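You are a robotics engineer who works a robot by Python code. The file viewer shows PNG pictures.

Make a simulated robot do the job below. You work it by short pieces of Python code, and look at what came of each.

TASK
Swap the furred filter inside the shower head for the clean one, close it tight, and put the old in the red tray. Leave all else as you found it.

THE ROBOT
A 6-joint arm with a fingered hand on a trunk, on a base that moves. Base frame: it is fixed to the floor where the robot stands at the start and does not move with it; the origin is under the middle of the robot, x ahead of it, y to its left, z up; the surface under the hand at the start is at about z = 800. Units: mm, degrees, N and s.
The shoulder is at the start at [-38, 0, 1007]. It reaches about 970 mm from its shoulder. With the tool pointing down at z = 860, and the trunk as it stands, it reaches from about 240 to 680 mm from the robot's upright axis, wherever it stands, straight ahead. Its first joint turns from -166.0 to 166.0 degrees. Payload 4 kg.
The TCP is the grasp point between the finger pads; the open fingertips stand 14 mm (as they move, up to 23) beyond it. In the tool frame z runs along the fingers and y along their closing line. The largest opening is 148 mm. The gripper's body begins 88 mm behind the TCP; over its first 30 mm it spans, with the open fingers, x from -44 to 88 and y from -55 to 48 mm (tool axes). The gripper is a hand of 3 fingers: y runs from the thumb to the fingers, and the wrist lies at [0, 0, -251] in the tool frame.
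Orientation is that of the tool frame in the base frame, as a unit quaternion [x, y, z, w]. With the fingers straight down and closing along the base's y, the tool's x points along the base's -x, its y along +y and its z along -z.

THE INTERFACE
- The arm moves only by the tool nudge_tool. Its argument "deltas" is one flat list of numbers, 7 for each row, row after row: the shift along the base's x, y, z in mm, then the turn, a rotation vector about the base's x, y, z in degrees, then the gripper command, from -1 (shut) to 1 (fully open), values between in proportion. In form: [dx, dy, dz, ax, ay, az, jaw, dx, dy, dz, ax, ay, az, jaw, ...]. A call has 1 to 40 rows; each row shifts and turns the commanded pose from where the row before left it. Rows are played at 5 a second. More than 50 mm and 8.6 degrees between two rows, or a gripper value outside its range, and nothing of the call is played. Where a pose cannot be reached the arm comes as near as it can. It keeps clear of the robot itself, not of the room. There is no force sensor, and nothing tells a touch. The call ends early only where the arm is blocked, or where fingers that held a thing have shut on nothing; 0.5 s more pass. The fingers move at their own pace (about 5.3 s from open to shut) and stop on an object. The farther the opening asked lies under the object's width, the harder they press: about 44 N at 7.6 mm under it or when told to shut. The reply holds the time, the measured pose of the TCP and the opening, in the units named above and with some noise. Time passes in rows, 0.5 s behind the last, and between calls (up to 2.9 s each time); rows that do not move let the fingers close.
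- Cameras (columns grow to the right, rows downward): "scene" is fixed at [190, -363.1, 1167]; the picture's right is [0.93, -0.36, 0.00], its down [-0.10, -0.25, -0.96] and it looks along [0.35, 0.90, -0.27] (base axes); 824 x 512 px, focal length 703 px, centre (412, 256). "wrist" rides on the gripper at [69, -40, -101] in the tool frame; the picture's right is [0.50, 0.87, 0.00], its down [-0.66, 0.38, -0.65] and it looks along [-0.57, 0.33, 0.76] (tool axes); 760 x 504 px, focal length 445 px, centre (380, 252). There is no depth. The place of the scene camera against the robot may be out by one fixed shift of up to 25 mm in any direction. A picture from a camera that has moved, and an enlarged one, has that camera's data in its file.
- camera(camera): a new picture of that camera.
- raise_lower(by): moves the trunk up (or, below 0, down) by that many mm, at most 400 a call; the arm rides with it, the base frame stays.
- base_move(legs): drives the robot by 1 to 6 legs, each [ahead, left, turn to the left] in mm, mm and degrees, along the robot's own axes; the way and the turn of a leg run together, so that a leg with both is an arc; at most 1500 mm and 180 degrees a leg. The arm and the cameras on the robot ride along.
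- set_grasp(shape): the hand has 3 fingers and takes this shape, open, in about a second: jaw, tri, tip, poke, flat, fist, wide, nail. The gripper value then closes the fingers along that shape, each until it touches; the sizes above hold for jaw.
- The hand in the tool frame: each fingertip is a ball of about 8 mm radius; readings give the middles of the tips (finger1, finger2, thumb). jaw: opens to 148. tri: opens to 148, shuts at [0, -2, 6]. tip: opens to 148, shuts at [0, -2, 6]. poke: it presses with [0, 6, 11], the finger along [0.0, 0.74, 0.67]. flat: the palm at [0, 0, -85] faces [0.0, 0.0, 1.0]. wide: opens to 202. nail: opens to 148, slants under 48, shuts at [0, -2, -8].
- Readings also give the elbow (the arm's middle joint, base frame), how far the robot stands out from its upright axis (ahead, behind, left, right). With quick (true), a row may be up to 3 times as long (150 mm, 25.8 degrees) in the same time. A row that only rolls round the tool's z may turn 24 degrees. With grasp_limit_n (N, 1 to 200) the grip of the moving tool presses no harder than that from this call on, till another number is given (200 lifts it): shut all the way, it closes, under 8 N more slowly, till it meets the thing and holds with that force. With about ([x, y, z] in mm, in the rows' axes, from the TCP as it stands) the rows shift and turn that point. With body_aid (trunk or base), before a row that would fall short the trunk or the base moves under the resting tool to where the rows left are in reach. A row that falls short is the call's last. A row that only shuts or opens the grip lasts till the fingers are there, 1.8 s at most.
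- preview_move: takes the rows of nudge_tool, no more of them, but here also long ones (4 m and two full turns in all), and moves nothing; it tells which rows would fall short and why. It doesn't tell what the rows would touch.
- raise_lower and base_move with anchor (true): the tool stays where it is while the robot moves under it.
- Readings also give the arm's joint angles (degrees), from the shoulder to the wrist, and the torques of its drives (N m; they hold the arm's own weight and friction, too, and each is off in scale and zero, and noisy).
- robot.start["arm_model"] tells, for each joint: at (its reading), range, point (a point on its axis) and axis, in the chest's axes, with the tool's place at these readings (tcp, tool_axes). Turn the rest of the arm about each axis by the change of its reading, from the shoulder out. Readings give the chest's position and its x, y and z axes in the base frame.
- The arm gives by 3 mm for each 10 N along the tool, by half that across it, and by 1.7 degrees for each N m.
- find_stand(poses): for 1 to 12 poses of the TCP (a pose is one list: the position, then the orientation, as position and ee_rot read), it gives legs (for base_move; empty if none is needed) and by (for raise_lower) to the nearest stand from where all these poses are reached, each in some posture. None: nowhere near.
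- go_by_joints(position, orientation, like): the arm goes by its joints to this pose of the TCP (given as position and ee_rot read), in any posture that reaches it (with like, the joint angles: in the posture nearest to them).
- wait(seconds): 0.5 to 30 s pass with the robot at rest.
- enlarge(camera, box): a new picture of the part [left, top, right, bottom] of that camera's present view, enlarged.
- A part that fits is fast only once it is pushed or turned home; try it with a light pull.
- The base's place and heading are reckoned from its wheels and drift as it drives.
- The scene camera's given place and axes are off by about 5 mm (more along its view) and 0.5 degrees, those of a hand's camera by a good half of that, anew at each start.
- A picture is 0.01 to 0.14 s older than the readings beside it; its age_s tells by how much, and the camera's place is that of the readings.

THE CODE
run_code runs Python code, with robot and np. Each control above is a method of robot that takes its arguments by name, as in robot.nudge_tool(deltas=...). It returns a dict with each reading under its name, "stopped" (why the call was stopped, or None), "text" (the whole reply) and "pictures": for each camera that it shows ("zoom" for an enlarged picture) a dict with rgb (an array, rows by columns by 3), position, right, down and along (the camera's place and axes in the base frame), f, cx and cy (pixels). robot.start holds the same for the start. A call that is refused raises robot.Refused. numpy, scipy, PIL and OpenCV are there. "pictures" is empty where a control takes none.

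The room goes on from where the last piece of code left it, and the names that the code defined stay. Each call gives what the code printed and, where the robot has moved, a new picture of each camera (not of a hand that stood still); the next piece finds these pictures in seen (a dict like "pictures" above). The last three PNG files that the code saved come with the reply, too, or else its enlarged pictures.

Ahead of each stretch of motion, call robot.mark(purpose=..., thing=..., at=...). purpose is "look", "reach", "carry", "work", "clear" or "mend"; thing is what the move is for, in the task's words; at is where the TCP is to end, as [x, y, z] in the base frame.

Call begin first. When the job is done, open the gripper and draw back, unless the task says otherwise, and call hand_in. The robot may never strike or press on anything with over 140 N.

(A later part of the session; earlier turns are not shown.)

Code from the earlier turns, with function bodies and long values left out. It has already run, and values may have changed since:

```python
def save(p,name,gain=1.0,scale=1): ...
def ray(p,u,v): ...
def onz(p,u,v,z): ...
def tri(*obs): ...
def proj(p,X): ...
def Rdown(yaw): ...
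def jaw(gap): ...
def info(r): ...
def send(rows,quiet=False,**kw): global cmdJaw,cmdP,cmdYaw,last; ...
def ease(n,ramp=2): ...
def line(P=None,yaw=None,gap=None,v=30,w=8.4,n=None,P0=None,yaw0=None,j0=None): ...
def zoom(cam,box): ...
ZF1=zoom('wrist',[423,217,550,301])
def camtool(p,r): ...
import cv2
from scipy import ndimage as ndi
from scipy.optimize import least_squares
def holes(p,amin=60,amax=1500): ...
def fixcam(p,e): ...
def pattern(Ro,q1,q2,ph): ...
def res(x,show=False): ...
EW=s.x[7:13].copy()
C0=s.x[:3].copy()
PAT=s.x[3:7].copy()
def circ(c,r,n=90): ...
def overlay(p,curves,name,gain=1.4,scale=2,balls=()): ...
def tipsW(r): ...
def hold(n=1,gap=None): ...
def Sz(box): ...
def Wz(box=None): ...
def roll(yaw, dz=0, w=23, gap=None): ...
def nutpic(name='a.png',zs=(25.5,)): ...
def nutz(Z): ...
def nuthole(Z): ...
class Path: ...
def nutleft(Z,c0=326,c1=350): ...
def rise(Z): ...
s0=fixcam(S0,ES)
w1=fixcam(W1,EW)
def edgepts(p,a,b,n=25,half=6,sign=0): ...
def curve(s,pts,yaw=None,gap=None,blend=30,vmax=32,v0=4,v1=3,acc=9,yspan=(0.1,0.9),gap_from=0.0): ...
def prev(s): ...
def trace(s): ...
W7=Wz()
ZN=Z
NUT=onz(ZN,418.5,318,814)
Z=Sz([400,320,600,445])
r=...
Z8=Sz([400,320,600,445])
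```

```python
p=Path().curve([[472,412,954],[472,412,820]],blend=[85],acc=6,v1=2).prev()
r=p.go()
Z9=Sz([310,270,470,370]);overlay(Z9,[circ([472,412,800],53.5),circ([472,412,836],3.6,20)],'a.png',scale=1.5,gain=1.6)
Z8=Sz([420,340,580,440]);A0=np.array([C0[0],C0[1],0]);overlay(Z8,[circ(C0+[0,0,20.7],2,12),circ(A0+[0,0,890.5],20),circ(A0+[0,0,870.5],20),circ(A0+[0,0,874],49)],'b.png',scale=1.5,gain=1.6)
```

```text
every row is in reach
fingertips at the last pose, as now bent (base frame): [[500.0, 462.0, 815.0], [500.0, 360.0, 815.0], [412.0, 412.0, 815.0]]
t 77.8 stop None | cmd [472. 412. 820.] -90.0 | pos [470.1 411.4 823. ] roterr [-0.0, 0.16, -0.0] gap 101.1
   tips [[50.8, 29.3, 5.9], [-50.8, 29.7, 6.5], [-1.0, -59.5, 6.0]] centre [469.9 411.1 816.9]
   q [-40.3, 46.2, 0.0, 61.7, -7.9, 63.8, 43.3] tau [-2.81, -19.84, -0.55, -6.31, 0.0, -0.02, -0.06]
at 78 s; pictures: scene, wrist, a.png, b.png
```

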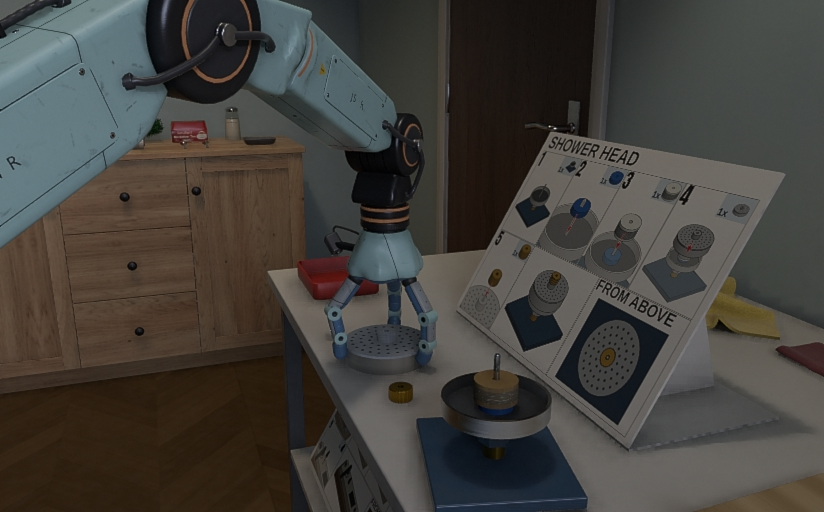

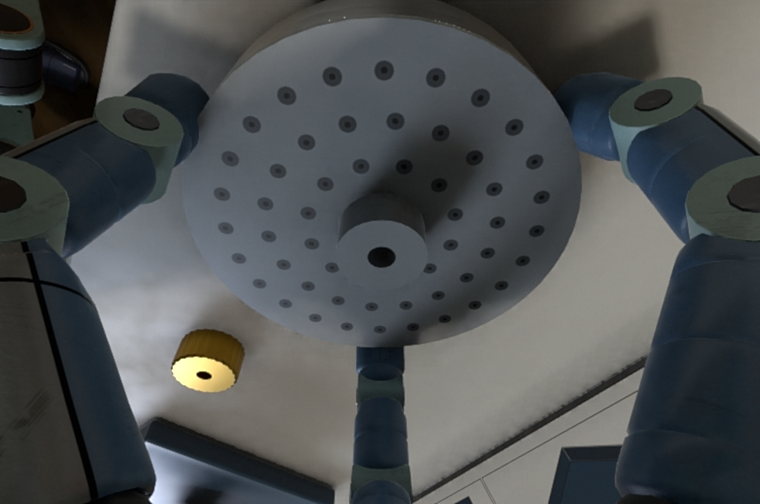

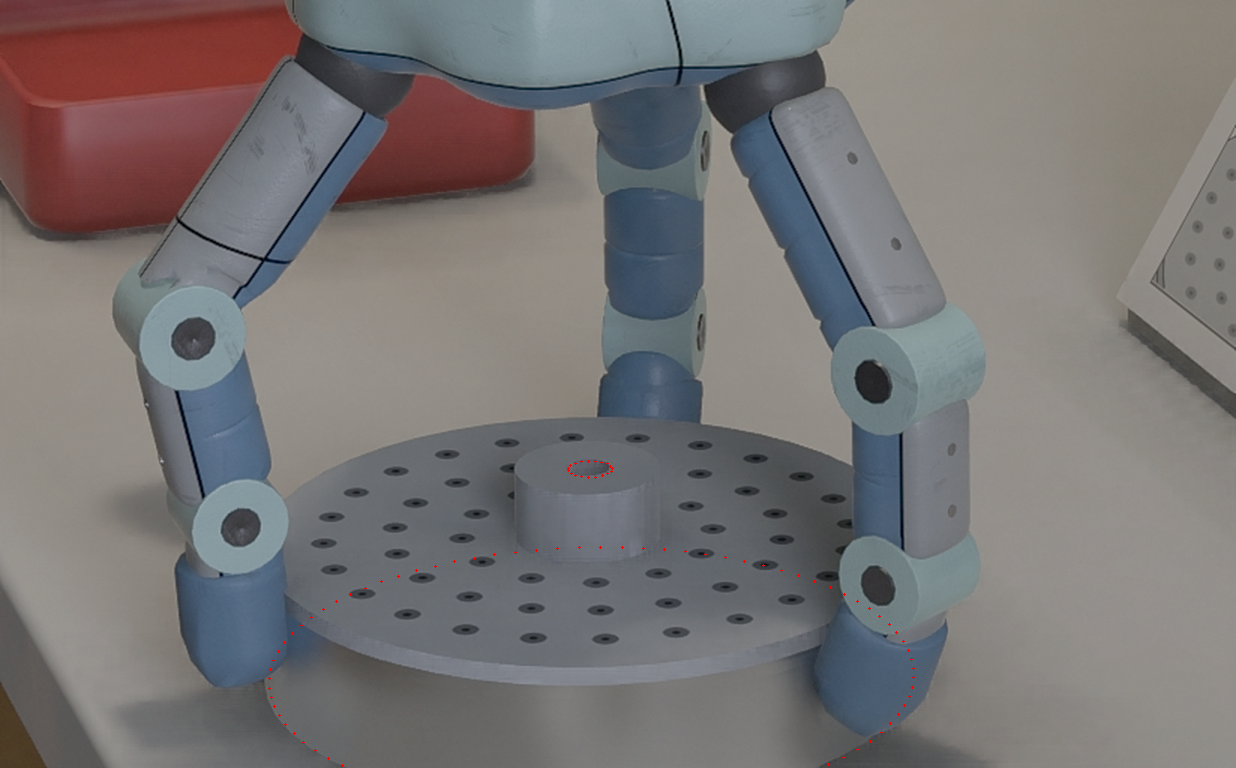

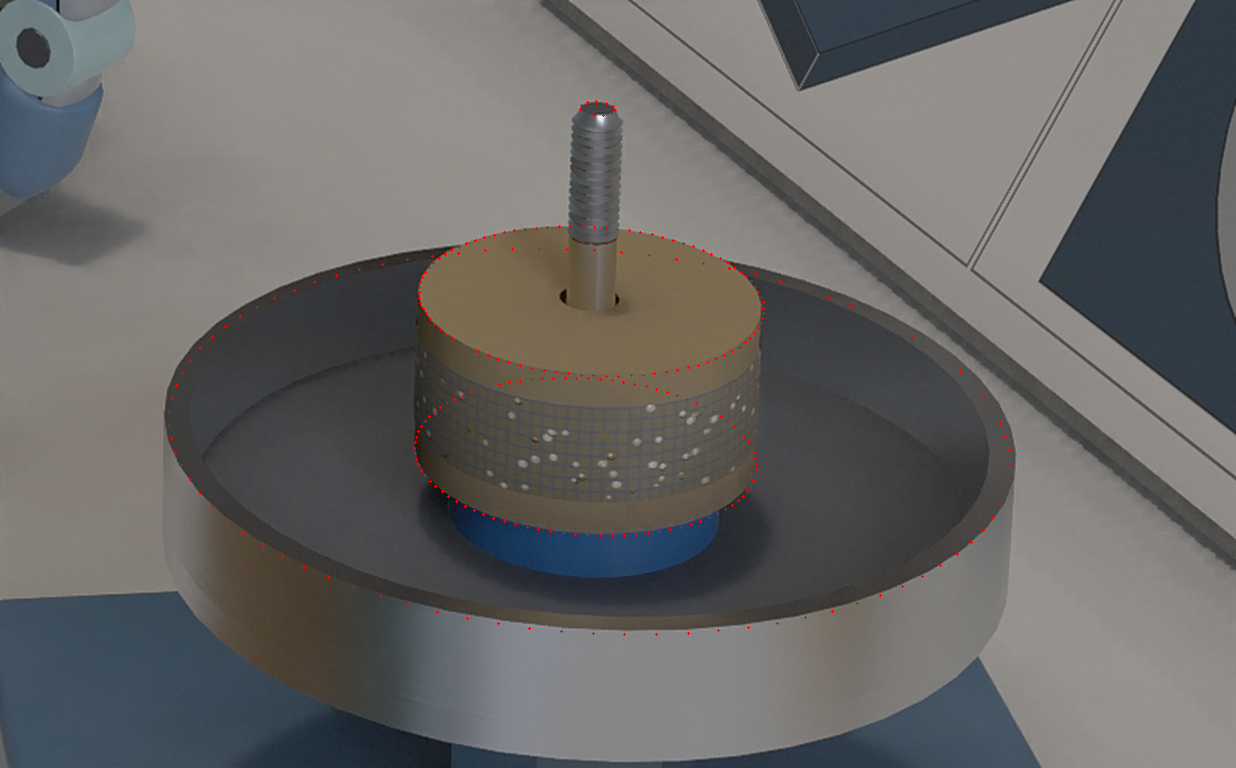

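```python
W9=Wz();print('nut',tri((ZN,418.5,318),(W9,204,375.5)))
robot.mark(purpose='clear',thing='face plate',at=[472,412,870])
r=Path().grip(119).go()
assert r['finger_gap']>112
robot.mark(purpose='reach',thing='furred filter',at=[480,137.6,889])
r=Path().curve([[472,412,948],[480.6,137.8,948],[480.6,137.8,915]],gap=56,blend=[60,24],acc=6,vmax=30,gap_from=0.15).go()
Z9=Sz([310,290,470,390]);overlay(Z9,[circ([472,412,800],53.5),circ([472,412,836],3.6,20)],'a.png',scale=1.5,gain=1.6)
W10=Wz();overlay(W10,[circ(C0+[0,0,20.7],2,12),circ(A0+[0,0,890.5],20)],'b.png',scale=1.5)
ZT=Sz([280,235,400,310]);save(ZT,'c.png',1.5)
```

```text
nut (array([448.3, 301.7, 813.1]), [1.6, 1.6])
t 79.1 stop None | cmd [472. 412. 820.] -90.0 | pos [469.4 412.6 820.2] roterr [-0.0, 0.16, -0.0] gap 120.7
   tips [[59.4, 34.3, 6.0], [-59.4, 34.0, 5.7], [-0.7, -68.3, 5.8]] centre [469.4 412.4 814.4]
   q [-40.3, 46.2, 0.0, 61.9, -7.9, 63.6, 43.3] tau [-3.49, -22.59, -0.61, -7.39, -0.05, 0.0, -0.01]
t 83.0 stop None | cmd [480.6 137.8 915. ] -90.0 | pos [481.1 137.4 916. ] roterr [-0.0, 0.16, -0.0] gap 55.2
   tips [[31.0, 17.5, 6.0], [-31.4, 17.7, 5.5], [0.0, -36.2, 6.3]] centre [480.7 137.3 910.1]
   q [-16.1, 19.5, 0.0, 90.6, -3.5, 59.3, 17.5] tau [-2.16, -17.75, -0.54, -7.12, -0.14, -0.04, 0.03]
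at 83 s; pictures: scene, wrist, a.png, b.png, c.png
```

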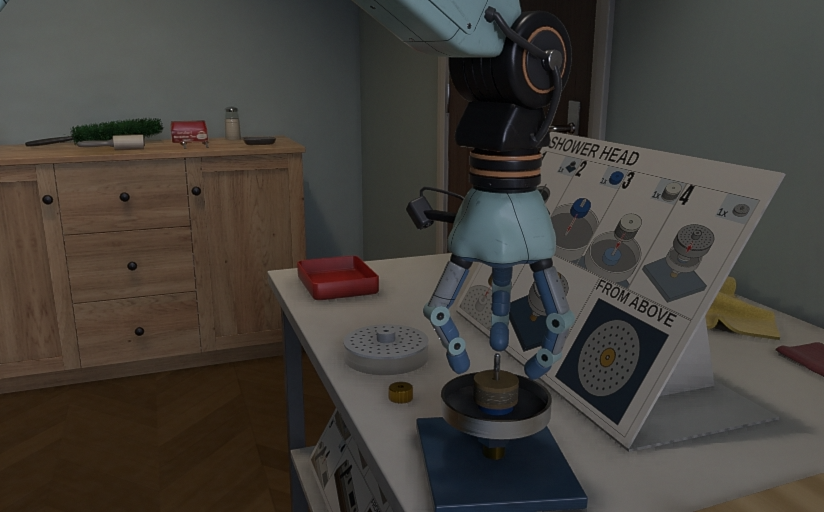

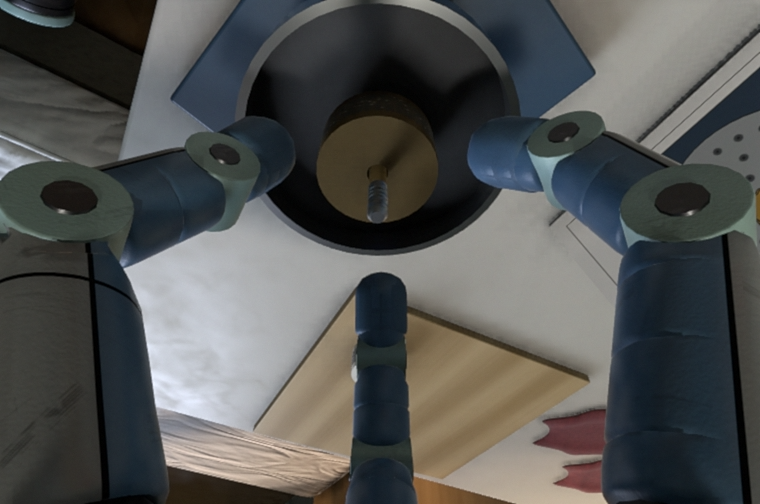

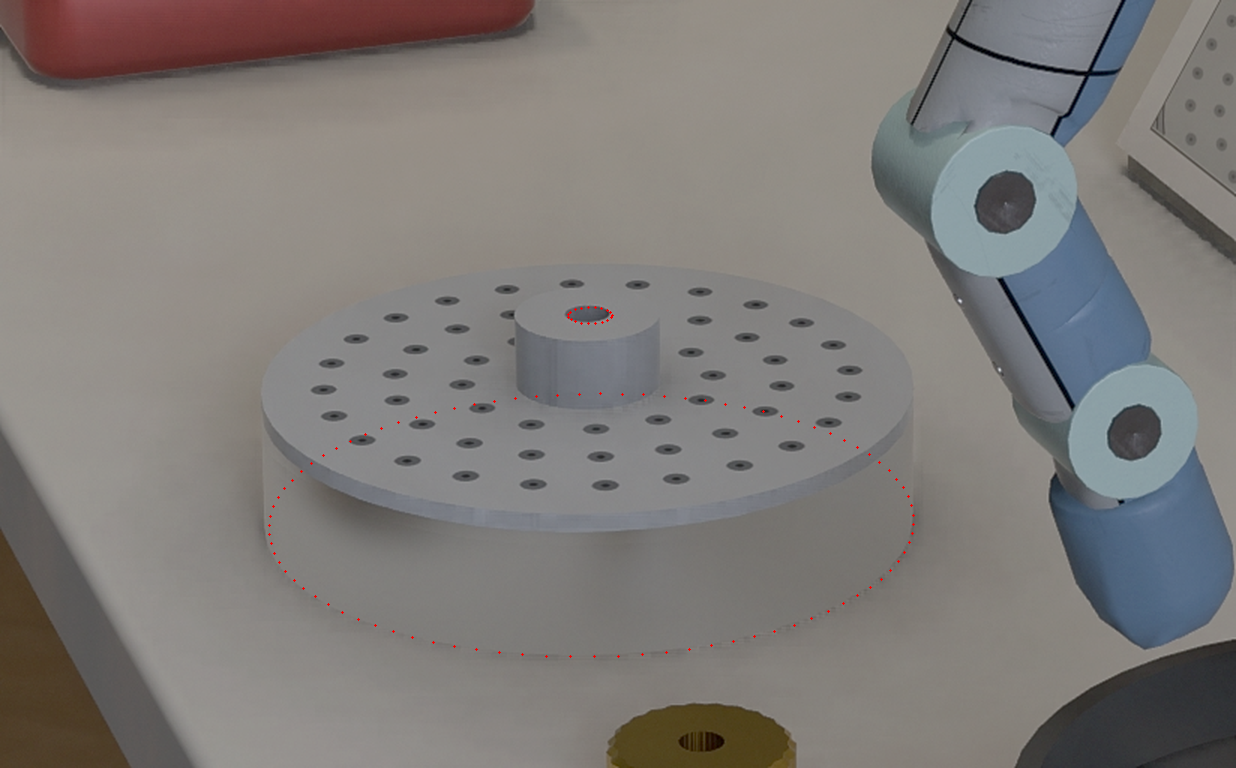

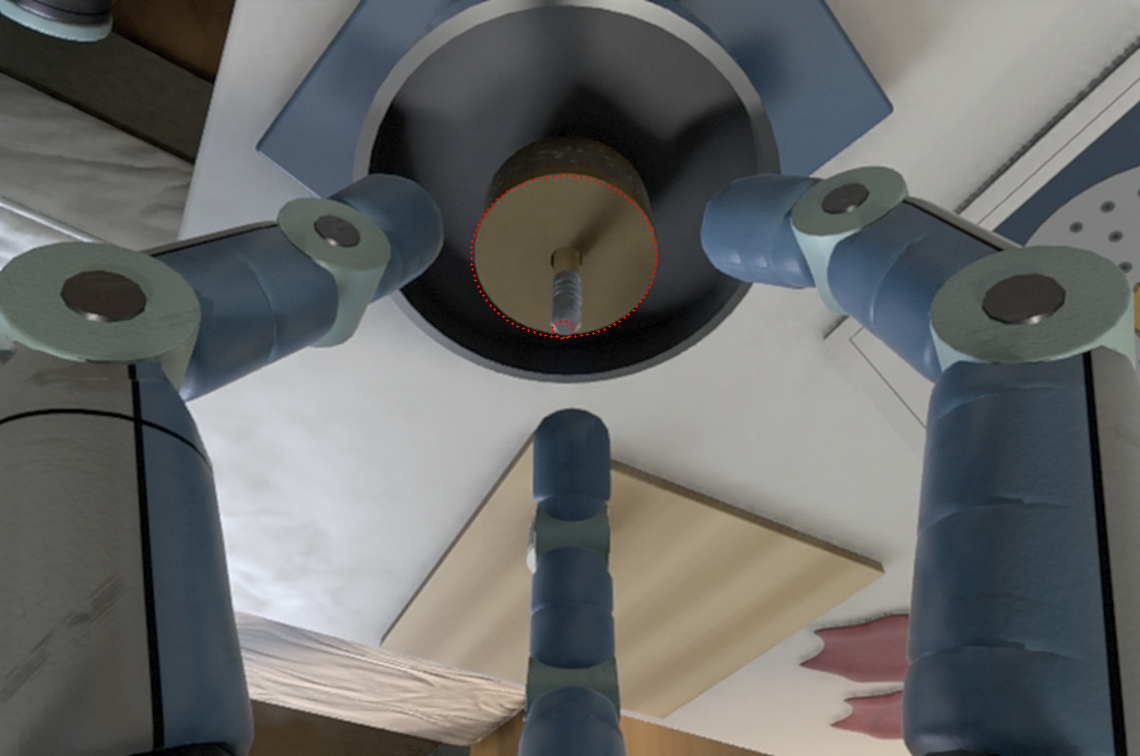

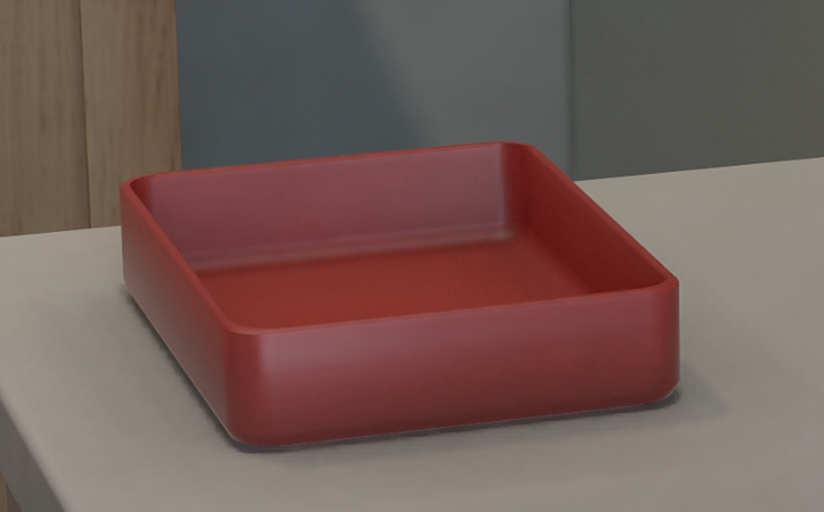

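```python
r=Path().to([479.9,137.8,888.5],gap=52,v=11).grip(0).go(grasp_limit_n=12)
Z=Sz([420,340,580,440]);save(Z,'a.png',1.6);RF=r
WF_old=Wz([250,150,510,322])
assert 30<r['finger_gap']<43
robot.mark(purpose='carry',thing='furred filter (off the rod, to the red tray)',at=[500,760,822])
r=Path().add([[0,0,z,0,0,0,-1] for z in (2,4,6,7,8,8,8,8,8,5)]).go()
Z=Sz([410,300,590,440]);save(Z,'b.png',1.6,1.5)
print([onz(ZT,*uv,800) for uv in [(240,449),(685,402),(122,290)]])
for z in (826,830,834):
    c=np.array([onz(ZT,*uv,z) for uv in [(232,338),(688,282),(527,139),(115,177)]]);print(z,c,c.mean(0))
print(robot.find_stand(poses=[[500,765,822,*Rdown(-90).as_quat()],[500,765,880,*Rdown(-90).as_quat()]]))
```

```text
t 85.3 stop None | cmd [479.9 137.8 888.5] -90.0 | pos [480.5 137.  888. ] roterr [-0.0, 0.16, -0.0] gap 33.8
   tips [[20.9, 11.8, 4.5], [-21.8, 13.2, 5.5], [-0.5, -22.5, 5.1]] centre [481.3 136.5 883. ]
   q [-15.9, 21.1, 0.0, 92.9, -3.6, 55.4, 17.7] tau [-2.11, -17.4, -0.47, -6.9, 0.1, -0.03, -0.01]
t 87.8 stop None | cmd [479.9 137.8 952.5] -90.0 | pos [478.5 138.5 953.6] roterr [-0.0, 0.16, -0.0] gap 33.8
   tips [[21.2, 12.9, 5.5], [-21.8, 13.2, 5.5], [-0.5, -22.5, 5.1]] centre [479.7 138.1 948.2]
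   q [-16.4, 16.9, 0.0, 88.3, -3.4, 64.1, 17.6] tau [-1.65, -16.42, -0.56, -7.46, -0.04, 0.05, -0.01]
[array([440.2, 660. , 800. ]), array([547. , 654.5, 800. ]), array([442.2, 791.5, 800. ])]
826 [[440.1 663.1 826. ]
 [552.  665.9 826. ]
 [554.2 802.  826. ]
 [444.7 805.7 826. ]] [497.7 734.2 826. ]
830 [[437.2 651.  830. ]
 [547.8 653.7 830. ]
 [550.  788.2 830. ]
 [441.8 791.8 830. ]] [494.2 721.2 830. ]
834 [[434.3 638.8 834. ]
 [543.6 641.5 834. ]
 [545.8 774.4 834. ]
 [438.9 778.  834. ]] [490.7 708.2 834. ]
{'stopped': None, 'text': 'legs: [[75.0, 450.0, 0.0]]\nby: 0.0', 'legs': [[75.0, 450.0, 0.0]], 'by': 0.0, 'pictures': {}}
at 88 s; pictures: scene, wrist, a.png, b.png
```

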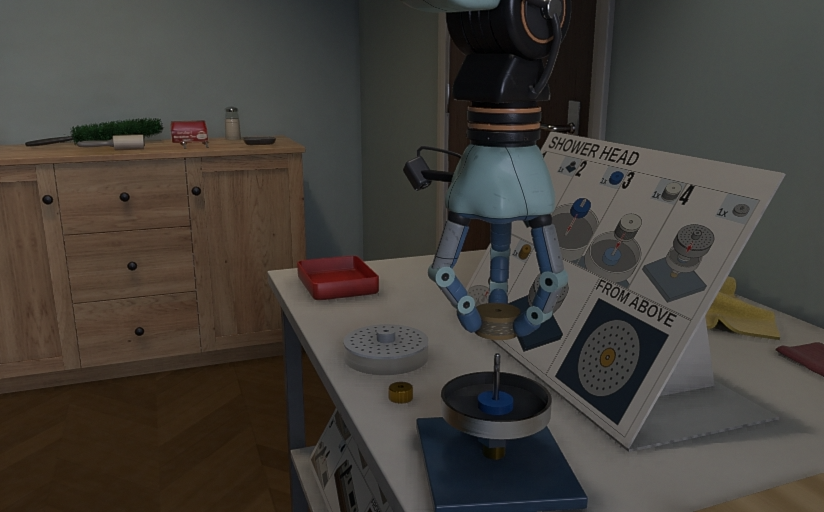

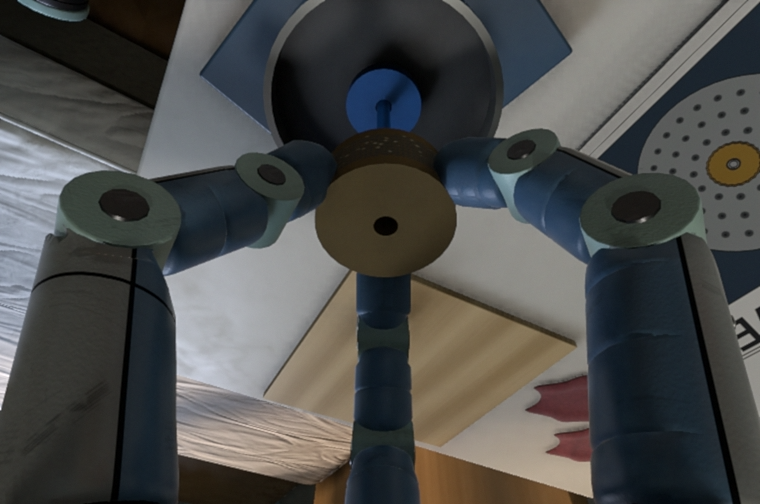

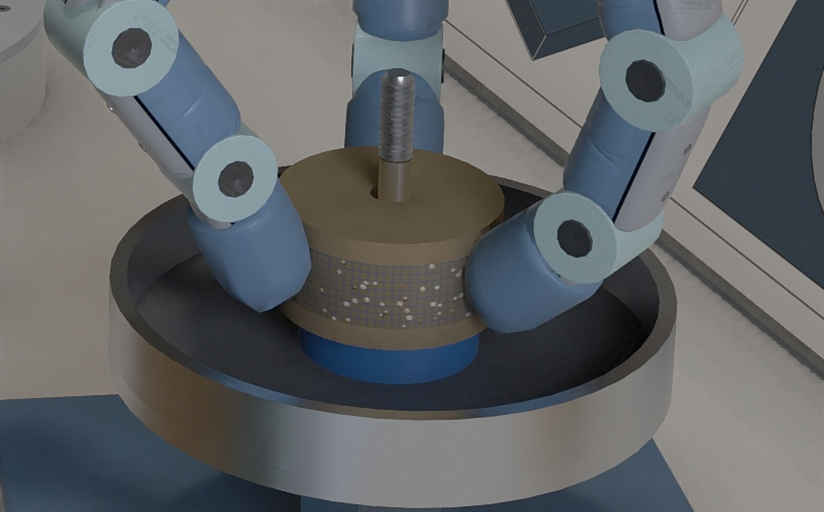

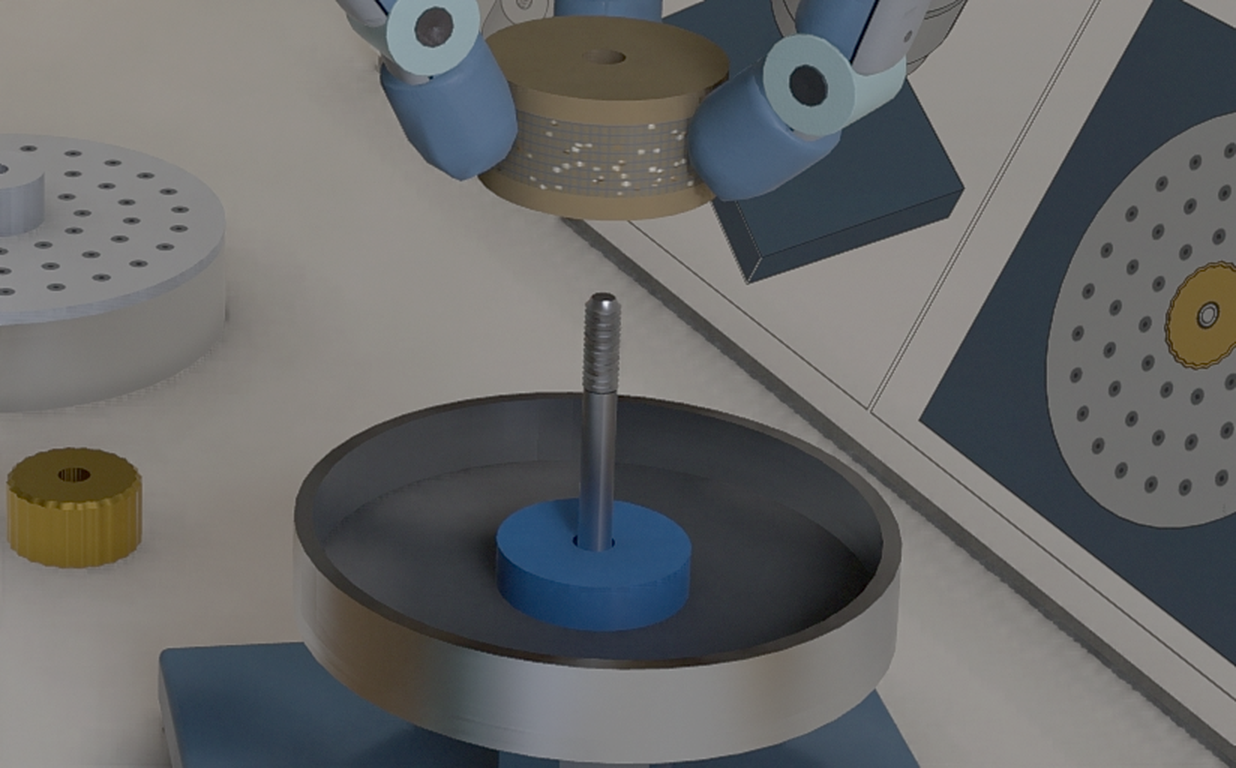

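```python
robot.mark(purpose='carry',thing='furred filter to the red tray',at=[494,721,821])
before=last
r=robot.base_move(legs=[[0,330,0]])
print(r['text'])
```

```text
time_s: 91.3
position: [480.0, 466.4, 953.0]
ee_rot: [0.706, 0.708, 0.0, -0.001]
finger_gap: 33.8
shape: jaw
fingertips: [[21.4, 12.4, 5.0], [-21.8, 13.2, 5.5], [-0.5, -22.5, 5.1]]
joint angles: [-16.4, 17.0, 0.0, 88.2, -3.4, 64.2, 17.6]
joint torques: [-1.59, -17.04, -0.52, -7.14, 0.02, -0.02, -0.03]
elbow: [165.8, 367.0, 1321.2]
trunk travel left (down, up): [-157.0, 160.0]
robot x, y, heading: [-0.9, 328.1, 0.2]
stands out: [531.0, 315.0, 341.0, 260.0]
chest position: [-68.0, 326.8, 1013.2]
chest axes: [[0.9811, 0.0036, -0.1936], [-0.0036, 1.0, 0.0003], [0.1936, 0.0005, 0.9811]]
at 91 s; pictures: scene, wrist
```

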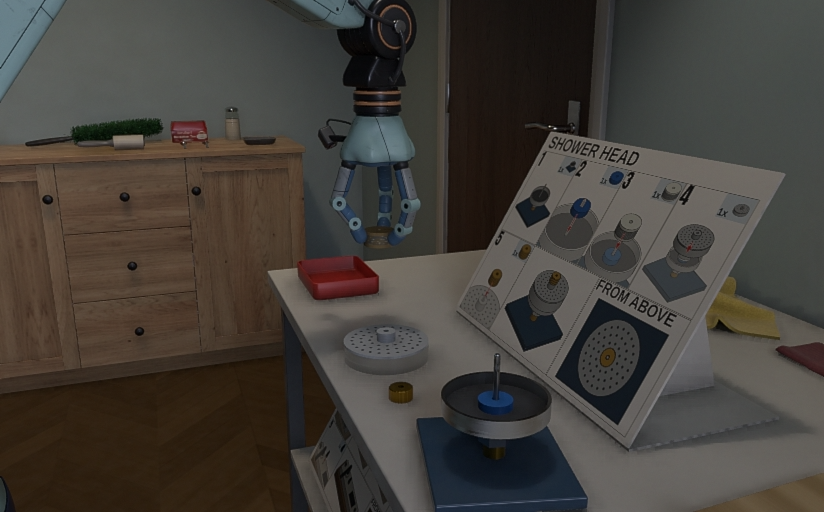

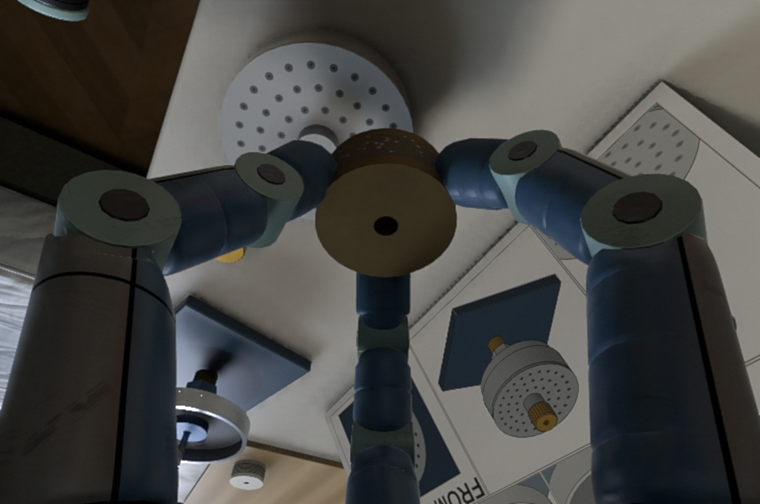

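```python
cmdP=np.array([480.3,466.0,952.5]);cmdYaw=-89.8
p=Path().curve([[505,721,925],[505,721,858]],blend=[50],acc=7,vmax=34).prev()
r=p.go()
Wt=Wz();Zt=Sz([270,215,410,310])
rim=np.array([[437.2,651,830],[547.8,653.7,830],[550,788.2,830],[441.8,791.8,830],[437.2,651,830]]);rimc=np.vstack([np.linspace(rim[i],rim[i+1],20) for i in range(4)])
overlay(Wt,[rimc],'a.png',scale=1.5);overlay(Zt,[rimc],'b.png',scale=1.5,balls=[(t,8) for t in tipsW(r)])
```

```text
every row is in reach
fingertips at the last pose, as now bent (base frame): [[517.0, 743.0, 853.0], [517.0, 700.0, 853.0], [481.0, 721.0, 854.0]]
t 94.3 stop None | cmd [505. 721. 858.] -89.8 | pos [503.5 721.6 859.9] roterr [0.08, 0.08, -0.04] gap 33.6
   tips [[21.4, 12.4, 5.0], [-22.0, 14.4, 5.3], [-0.2, -22.5, 6.3]] centre [504.9 721.3 854.4]
   q [-37.4, 46.7, 0.0, 53.4, -7.1, 71.2, 39.2] tau [-3.38, -22.76, -0.61, -7.19, -0.05, -0.08, 0.01]
at 94 s; pictures: scene, wrist, a.png, b.png
```

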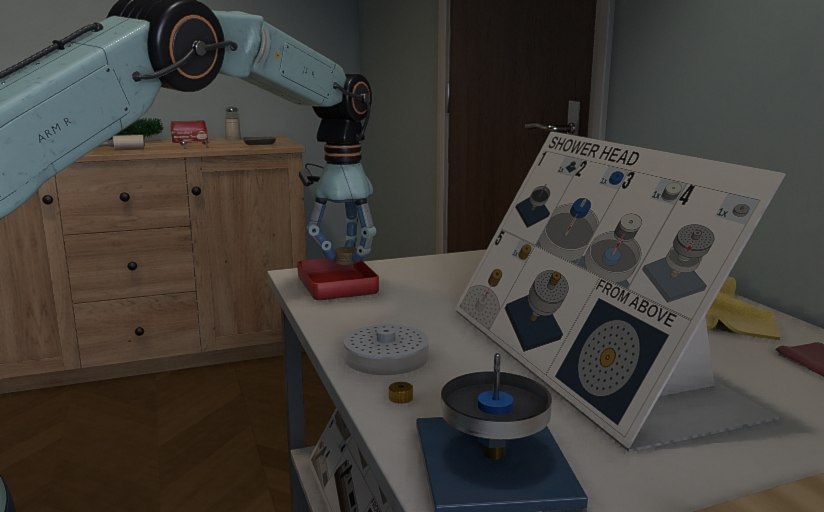

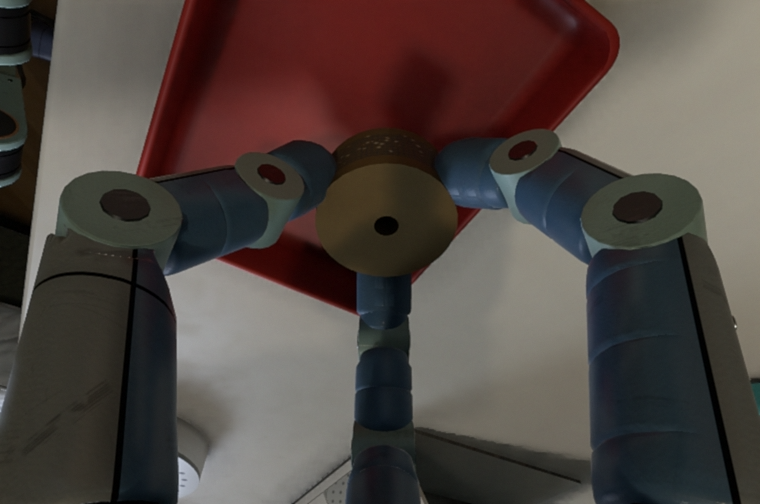

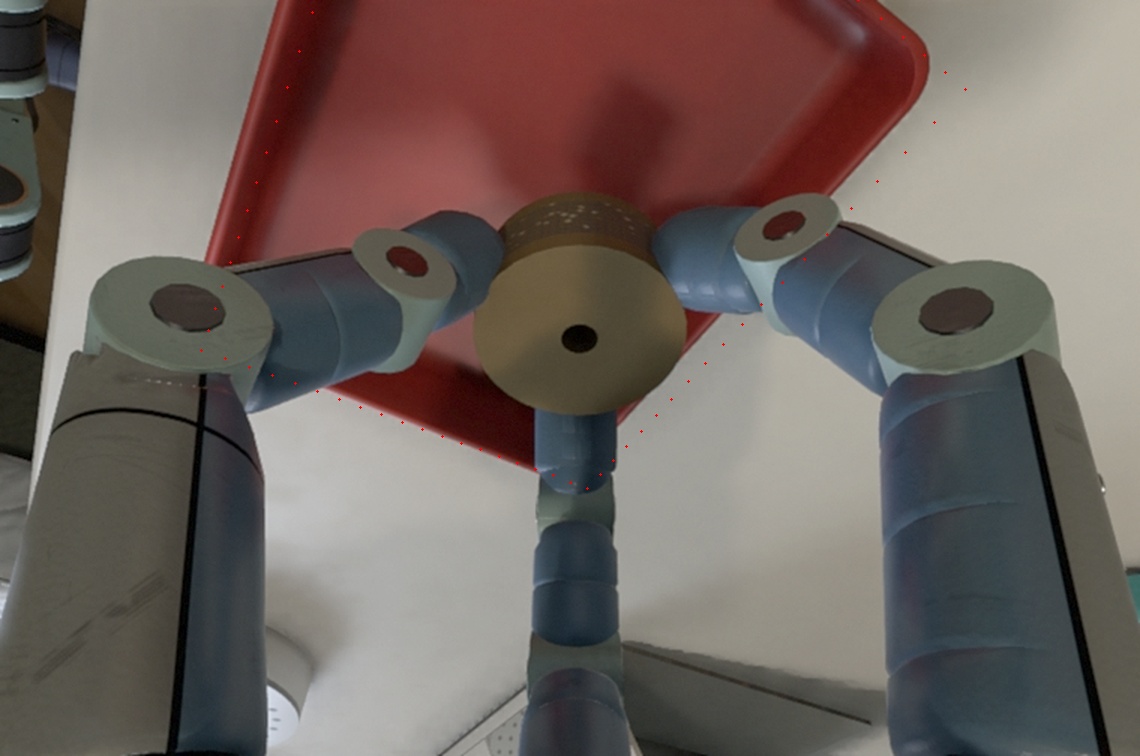

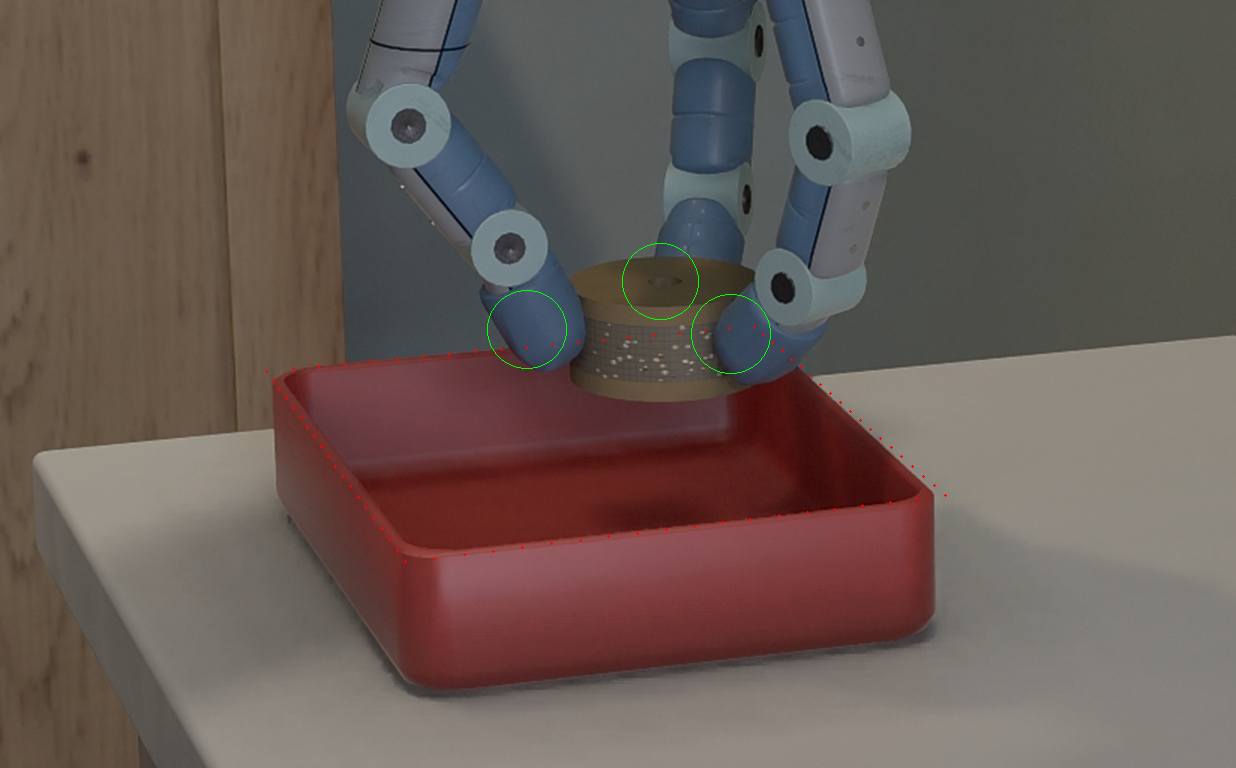

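```python
r=Path().to([499,722,819.3],v=11).go()
Zt=Sz([270,215,410,310]);save(Zt,'a.png',1.5)
robot.mark(purpose='clear',thing='furred filter',at=[499,722,880])
r=Path().grip(48).go()
assert r['finger_gap']>43
# clean filter from the earlier views
for z in (828,829,830): print(onz(fixcam(ZF1,EW),382.5,291,z))
```

```text
t 96.0 stop None | cmd [499.  722.  819.3] -89.8 | pos [498.3 721.9 822.4] roterr [0.16, 0.0, -0.04] gap 33.8
   tips [[21.2, 12.9, 4.7], [-21.7, 13.4, 5.4], [0.4, -23.2, 5.9]] centre [499.3 721.9 817.1]
   q [-37.4, 48.1, 0.0, 57.2, -7.3, 66.0, 39.8] tau [-2.62, -20.46, -0.63, -5.58, -0.12, 0.04, -0.02]
t 96.9 stop None | cmd [499.  722.  819.3] -89.8 | pos [498.  722.5 819.8] roterr [0.08, 0.08, -0.04] gap 49.7
   tips [[26.5, 15.8, 6.0], [-26.9, 16.1, 6.2], [0.2, -32.3, 4.7]] centre [497.9 722.4 814.2]
   q [-37.3, 48.2, 0.0, 57.2, -7.3, 65.9, 39.8] tau [-3.29, -23.06, -0.57, -7.4, -0.03, 0.03, -0.02]
[581.7 -43.3 828. ]
[581.2 -42.5 829. ]
[580.8 -41.6 830. ]
at 97 s; pictures: scene, wrist, a.png
```

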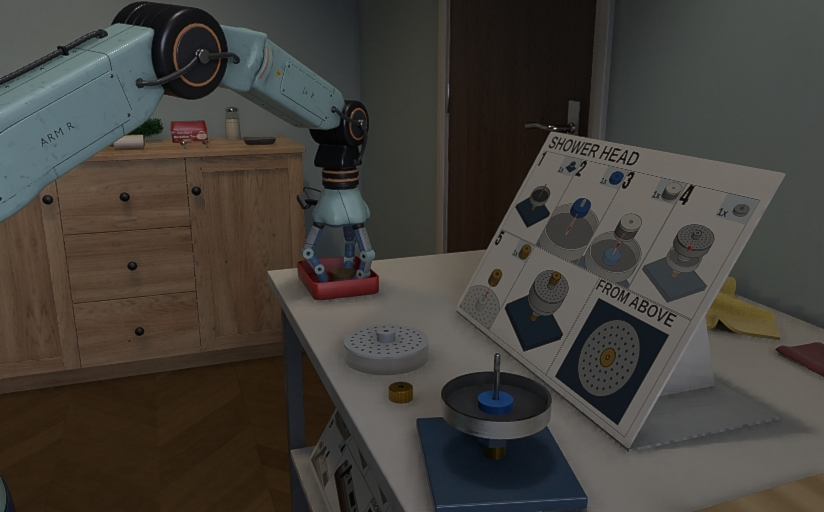

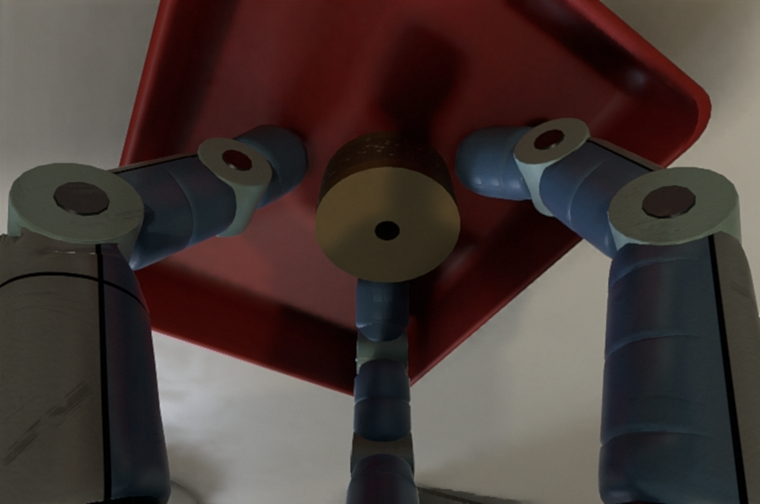

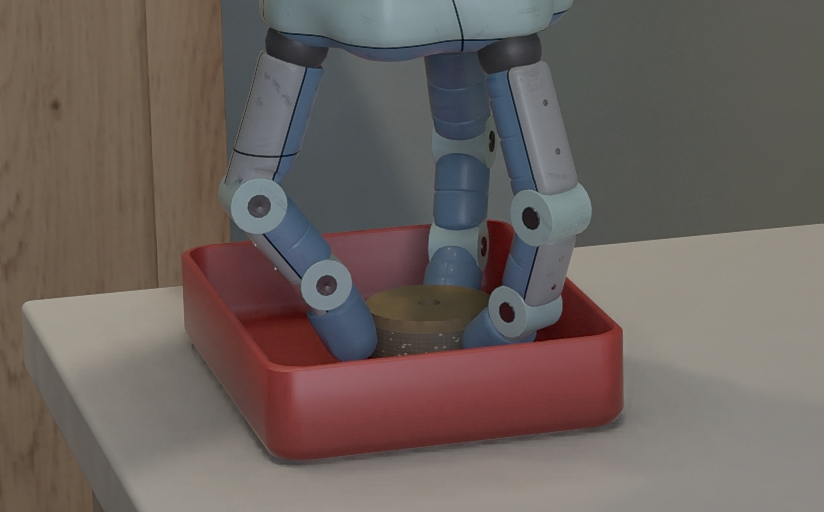

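```python
o,d=ray(s0,785,173);print('card top',o+d*(110-o[1])/d[1])
robot.mark(purpose='reach',thing='clean filter',at=[581,-42,827])
r=Path().curve([[499,722,915],[548,312,958]],gap=58,blend=[50],acc=7,vmax=40,v1=5,gap_from=0.3).prev().go()
assert not r['stopped']
before=r
r=robot.base_move(legs=[[0,-329,0]]);print(r['text'])
R11=r
W11=Wz();overlay(W11,[circ([581.2,-42.5,829],20)],'a.png',scale=1.5)
Zt=Sz([270,215,410,310]);overlay(Zt,[rimc],'b.png',scale=1)
```

```text
card top [ 763.6  110.  1064.2]
every row is in reach
fingertips at the last pose, as now bent (base frame): [[563.0, 339.0, 953.0], [563.0, 285.0, 953.0], [515.0, 312.0, 954.0]]
t 100.7 stop None | cmd [548. 312. 958.] -89.8 | pos [547.7 311.8 956.8] roterr [0.16, 0.0, -0.04] gap 59.7
   tips [[31.4, 17.9, 5.5], [-32.2, 18.4, 5.8], [0.1, -36.7, 5.4]] centre [547.6 311.6 951.2]
   q [1.8, 24.1, 0.0, 74.8, 0.5, 70.0, -1.9] tau [-1.36, -19.24, -0.54, -7.23, -0.09, 0.01, 0.05]
time_s: 104.2
position: [550.5, -5.4, 956.9]
ee_rot: [0.701, 0.714, -0.001, -0.001]
finger_gap: 59.7
shape: jaw
fingertips: [[31.4, 17.9, 5.5], [-32.2, 18.4, 5.8], [0.1, -36.7, 5.4]]
joint angles: [1.7, 24.1, 0.0, 74.9, 0.4, 70.0, -1.8]
joint torques: [-0.95, -18.82, -0.58, -7.46, -0.14, 0.03, 0.02]
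elbow: [211.3, -3.8, 1291.6]
trunk travel left (down, up): [-157.0, 160.0]
robot x, y, heading: [2.9, -1.7, 1.1]
stands out: [595.0, 315.0, 342.0, 260.0]
chest position: [-63.7, -1.6, 1013.5]
chest axes: [[0.9809, 0.0178, -0.1936], [-0.0182, 0.9998, -0.0004], [0.1936, 0.0039, 0.9811]]
at 104 s; pictures: scene, wrist, a.png, b.png
```

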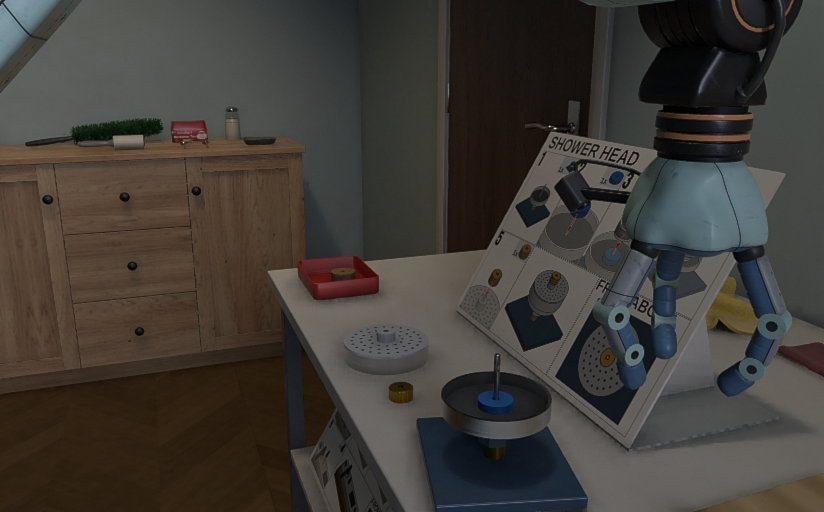

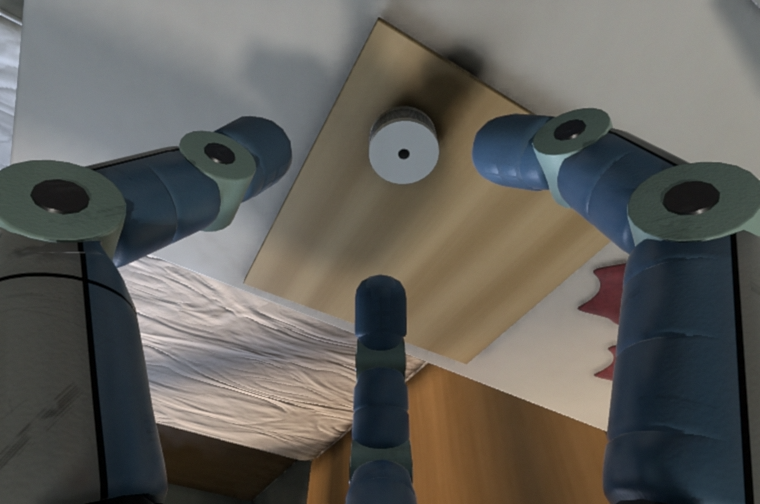

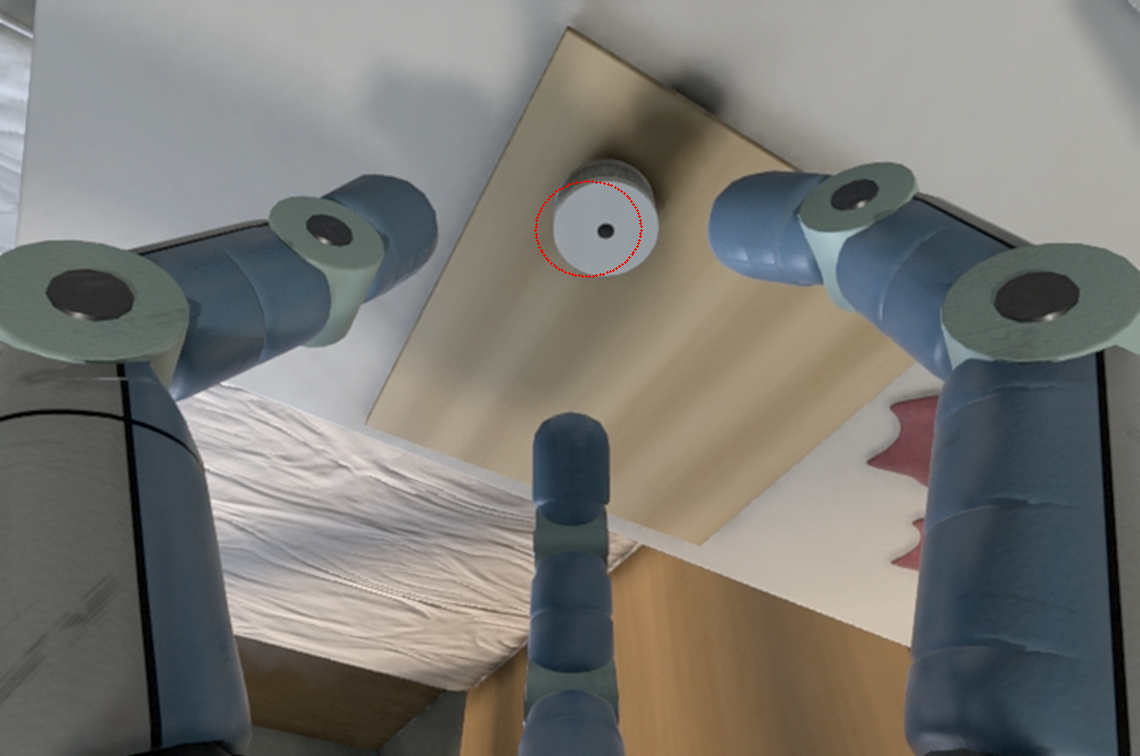

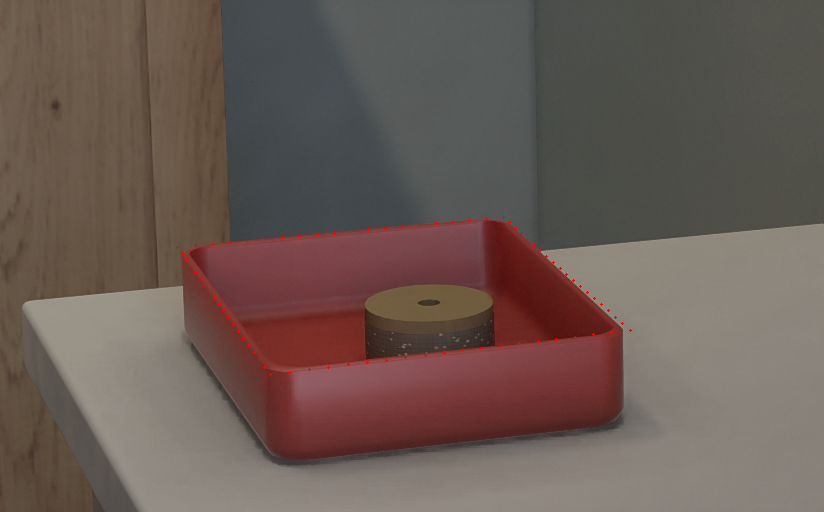

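```python
cmdP=np.array([550.8,-5.2,958.0]);cmdYaw=-88.95
def circ_edges(p,c,r_,half=6,angs=None,nrm=None,chan=None):
    g=p['rgb'].astype(np.float32);g=cv2.GaussianBlur(g,(0,0),.9)
    a=np.radians(np.arange(0,360,4.) if angs is None else np.array(angs,float))
    U=np.c_[np.cos(a),np.sin(a),0*a]
    if nrm is not None: U=nrm.apply(U)
    uv=proj(p,c+r_*U);t=proj(p,c+r_*(U+1e-3*np.cross([0,0,1],U)))-uv;t/=np.linalg.norm(t,axis=1)[:,None];n=np.c_[-t[:,1],t[:,0]]
    ss=np.arange(-half,half+.01,.2);out=[];st=[]
    for q,m in zip(uv,n):
        P=q+ss[:,None]*m
        if P.min()<1 or P[:,0].max()>g.shape[1]-1 or P[:,1].max()>g.shape[0]-1: continue
        pr=np.array([ndi.map_coordinates(g[...,k],[P[:,1]-.5,P[:,0]-.5],order=1) for k in range(3)])
        d=np.linalg.norm(ndi.gaussian_filter1d(pr,3,axis=1,order=1,mode='nearest'),axis=0);out.append(P[d.argmax()]);st.append(d.max())
    return np.array(out),np.array(st)
def fitcirc(p,c,r_,free='xyz',halves=(12,5,3),angs=None):
    c=np.array(c,float)
    for h in halves:
        E,st=circ_edges(p,c,r_,h,angs)
        D=p['along']+np.outer((E[:,0]-p['cx'])/p['f'],p['right'])+np.outer((E[:,1]-p['cy'])/p['f'],p['down'])
        def un(x):
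            return (np.array([x[0],x[1],x[2]]),r_) if free=='xyz' else ((np.array([x[0],x[1],c[2]]),x[2]) if free=='xyr' else (np.array([x[0],x[1],c[2]]),r_))
        def f(x):
            cc,rr=un(x);X=p['position']+D*((cc[2]-p['position'][2])/D[:,2])[:,None];return np.linalg.norm(X-cc,axis=1)-rr
        s_=least_squares(f,[c[0],c[1],c[2] if free=='xyz' else r_],loss='cauchy',f_scale=.1 if h<6 else .5);c,r_=un(s_.x)
    return c,round(float(r_),2),round(float(np.median(abs(s_.fun))),3)
print('old filter radius',fitcirc(Z8,A0+[0,0,890.5],20,'xyr'),fitcirc(W10,A0+[0,0,890.5],20,'xyz',halves=(4,3,2)))
ZF2=Wz([330,100,480,200]);c=onz(W11,404,154,829)
res_=fitcirc(ZF2,c,20);print(c,res_)
FIL=res_[0]
overlay(ZF2,[circ(FIL,20),circ(FIL-[0,0,20],20),circ(FIL,3.6,20)],'a.png',scale=1.5,gain=1.1)
print([onz(W11,*uv,809) for uv in [(379.5,19),(244.5,282),(466,363.5)]])
```

```text
old filter radius (array([479.6, 138. , 890.5]), 19.85, 0.048) (array([480.2, 137.6, 889. ]), 20.0, 0.002)
[586.8 -39.  829. ] (array([587.4, -39.8, 827.2]), 20.0, 0.026)
[array([541.3,  10.1, 809. ]), array([ 546.4, -205.7,  809. ]), array([ 762.6, -202.3,  809. ])]
at 104 s; pictures: a.png
```

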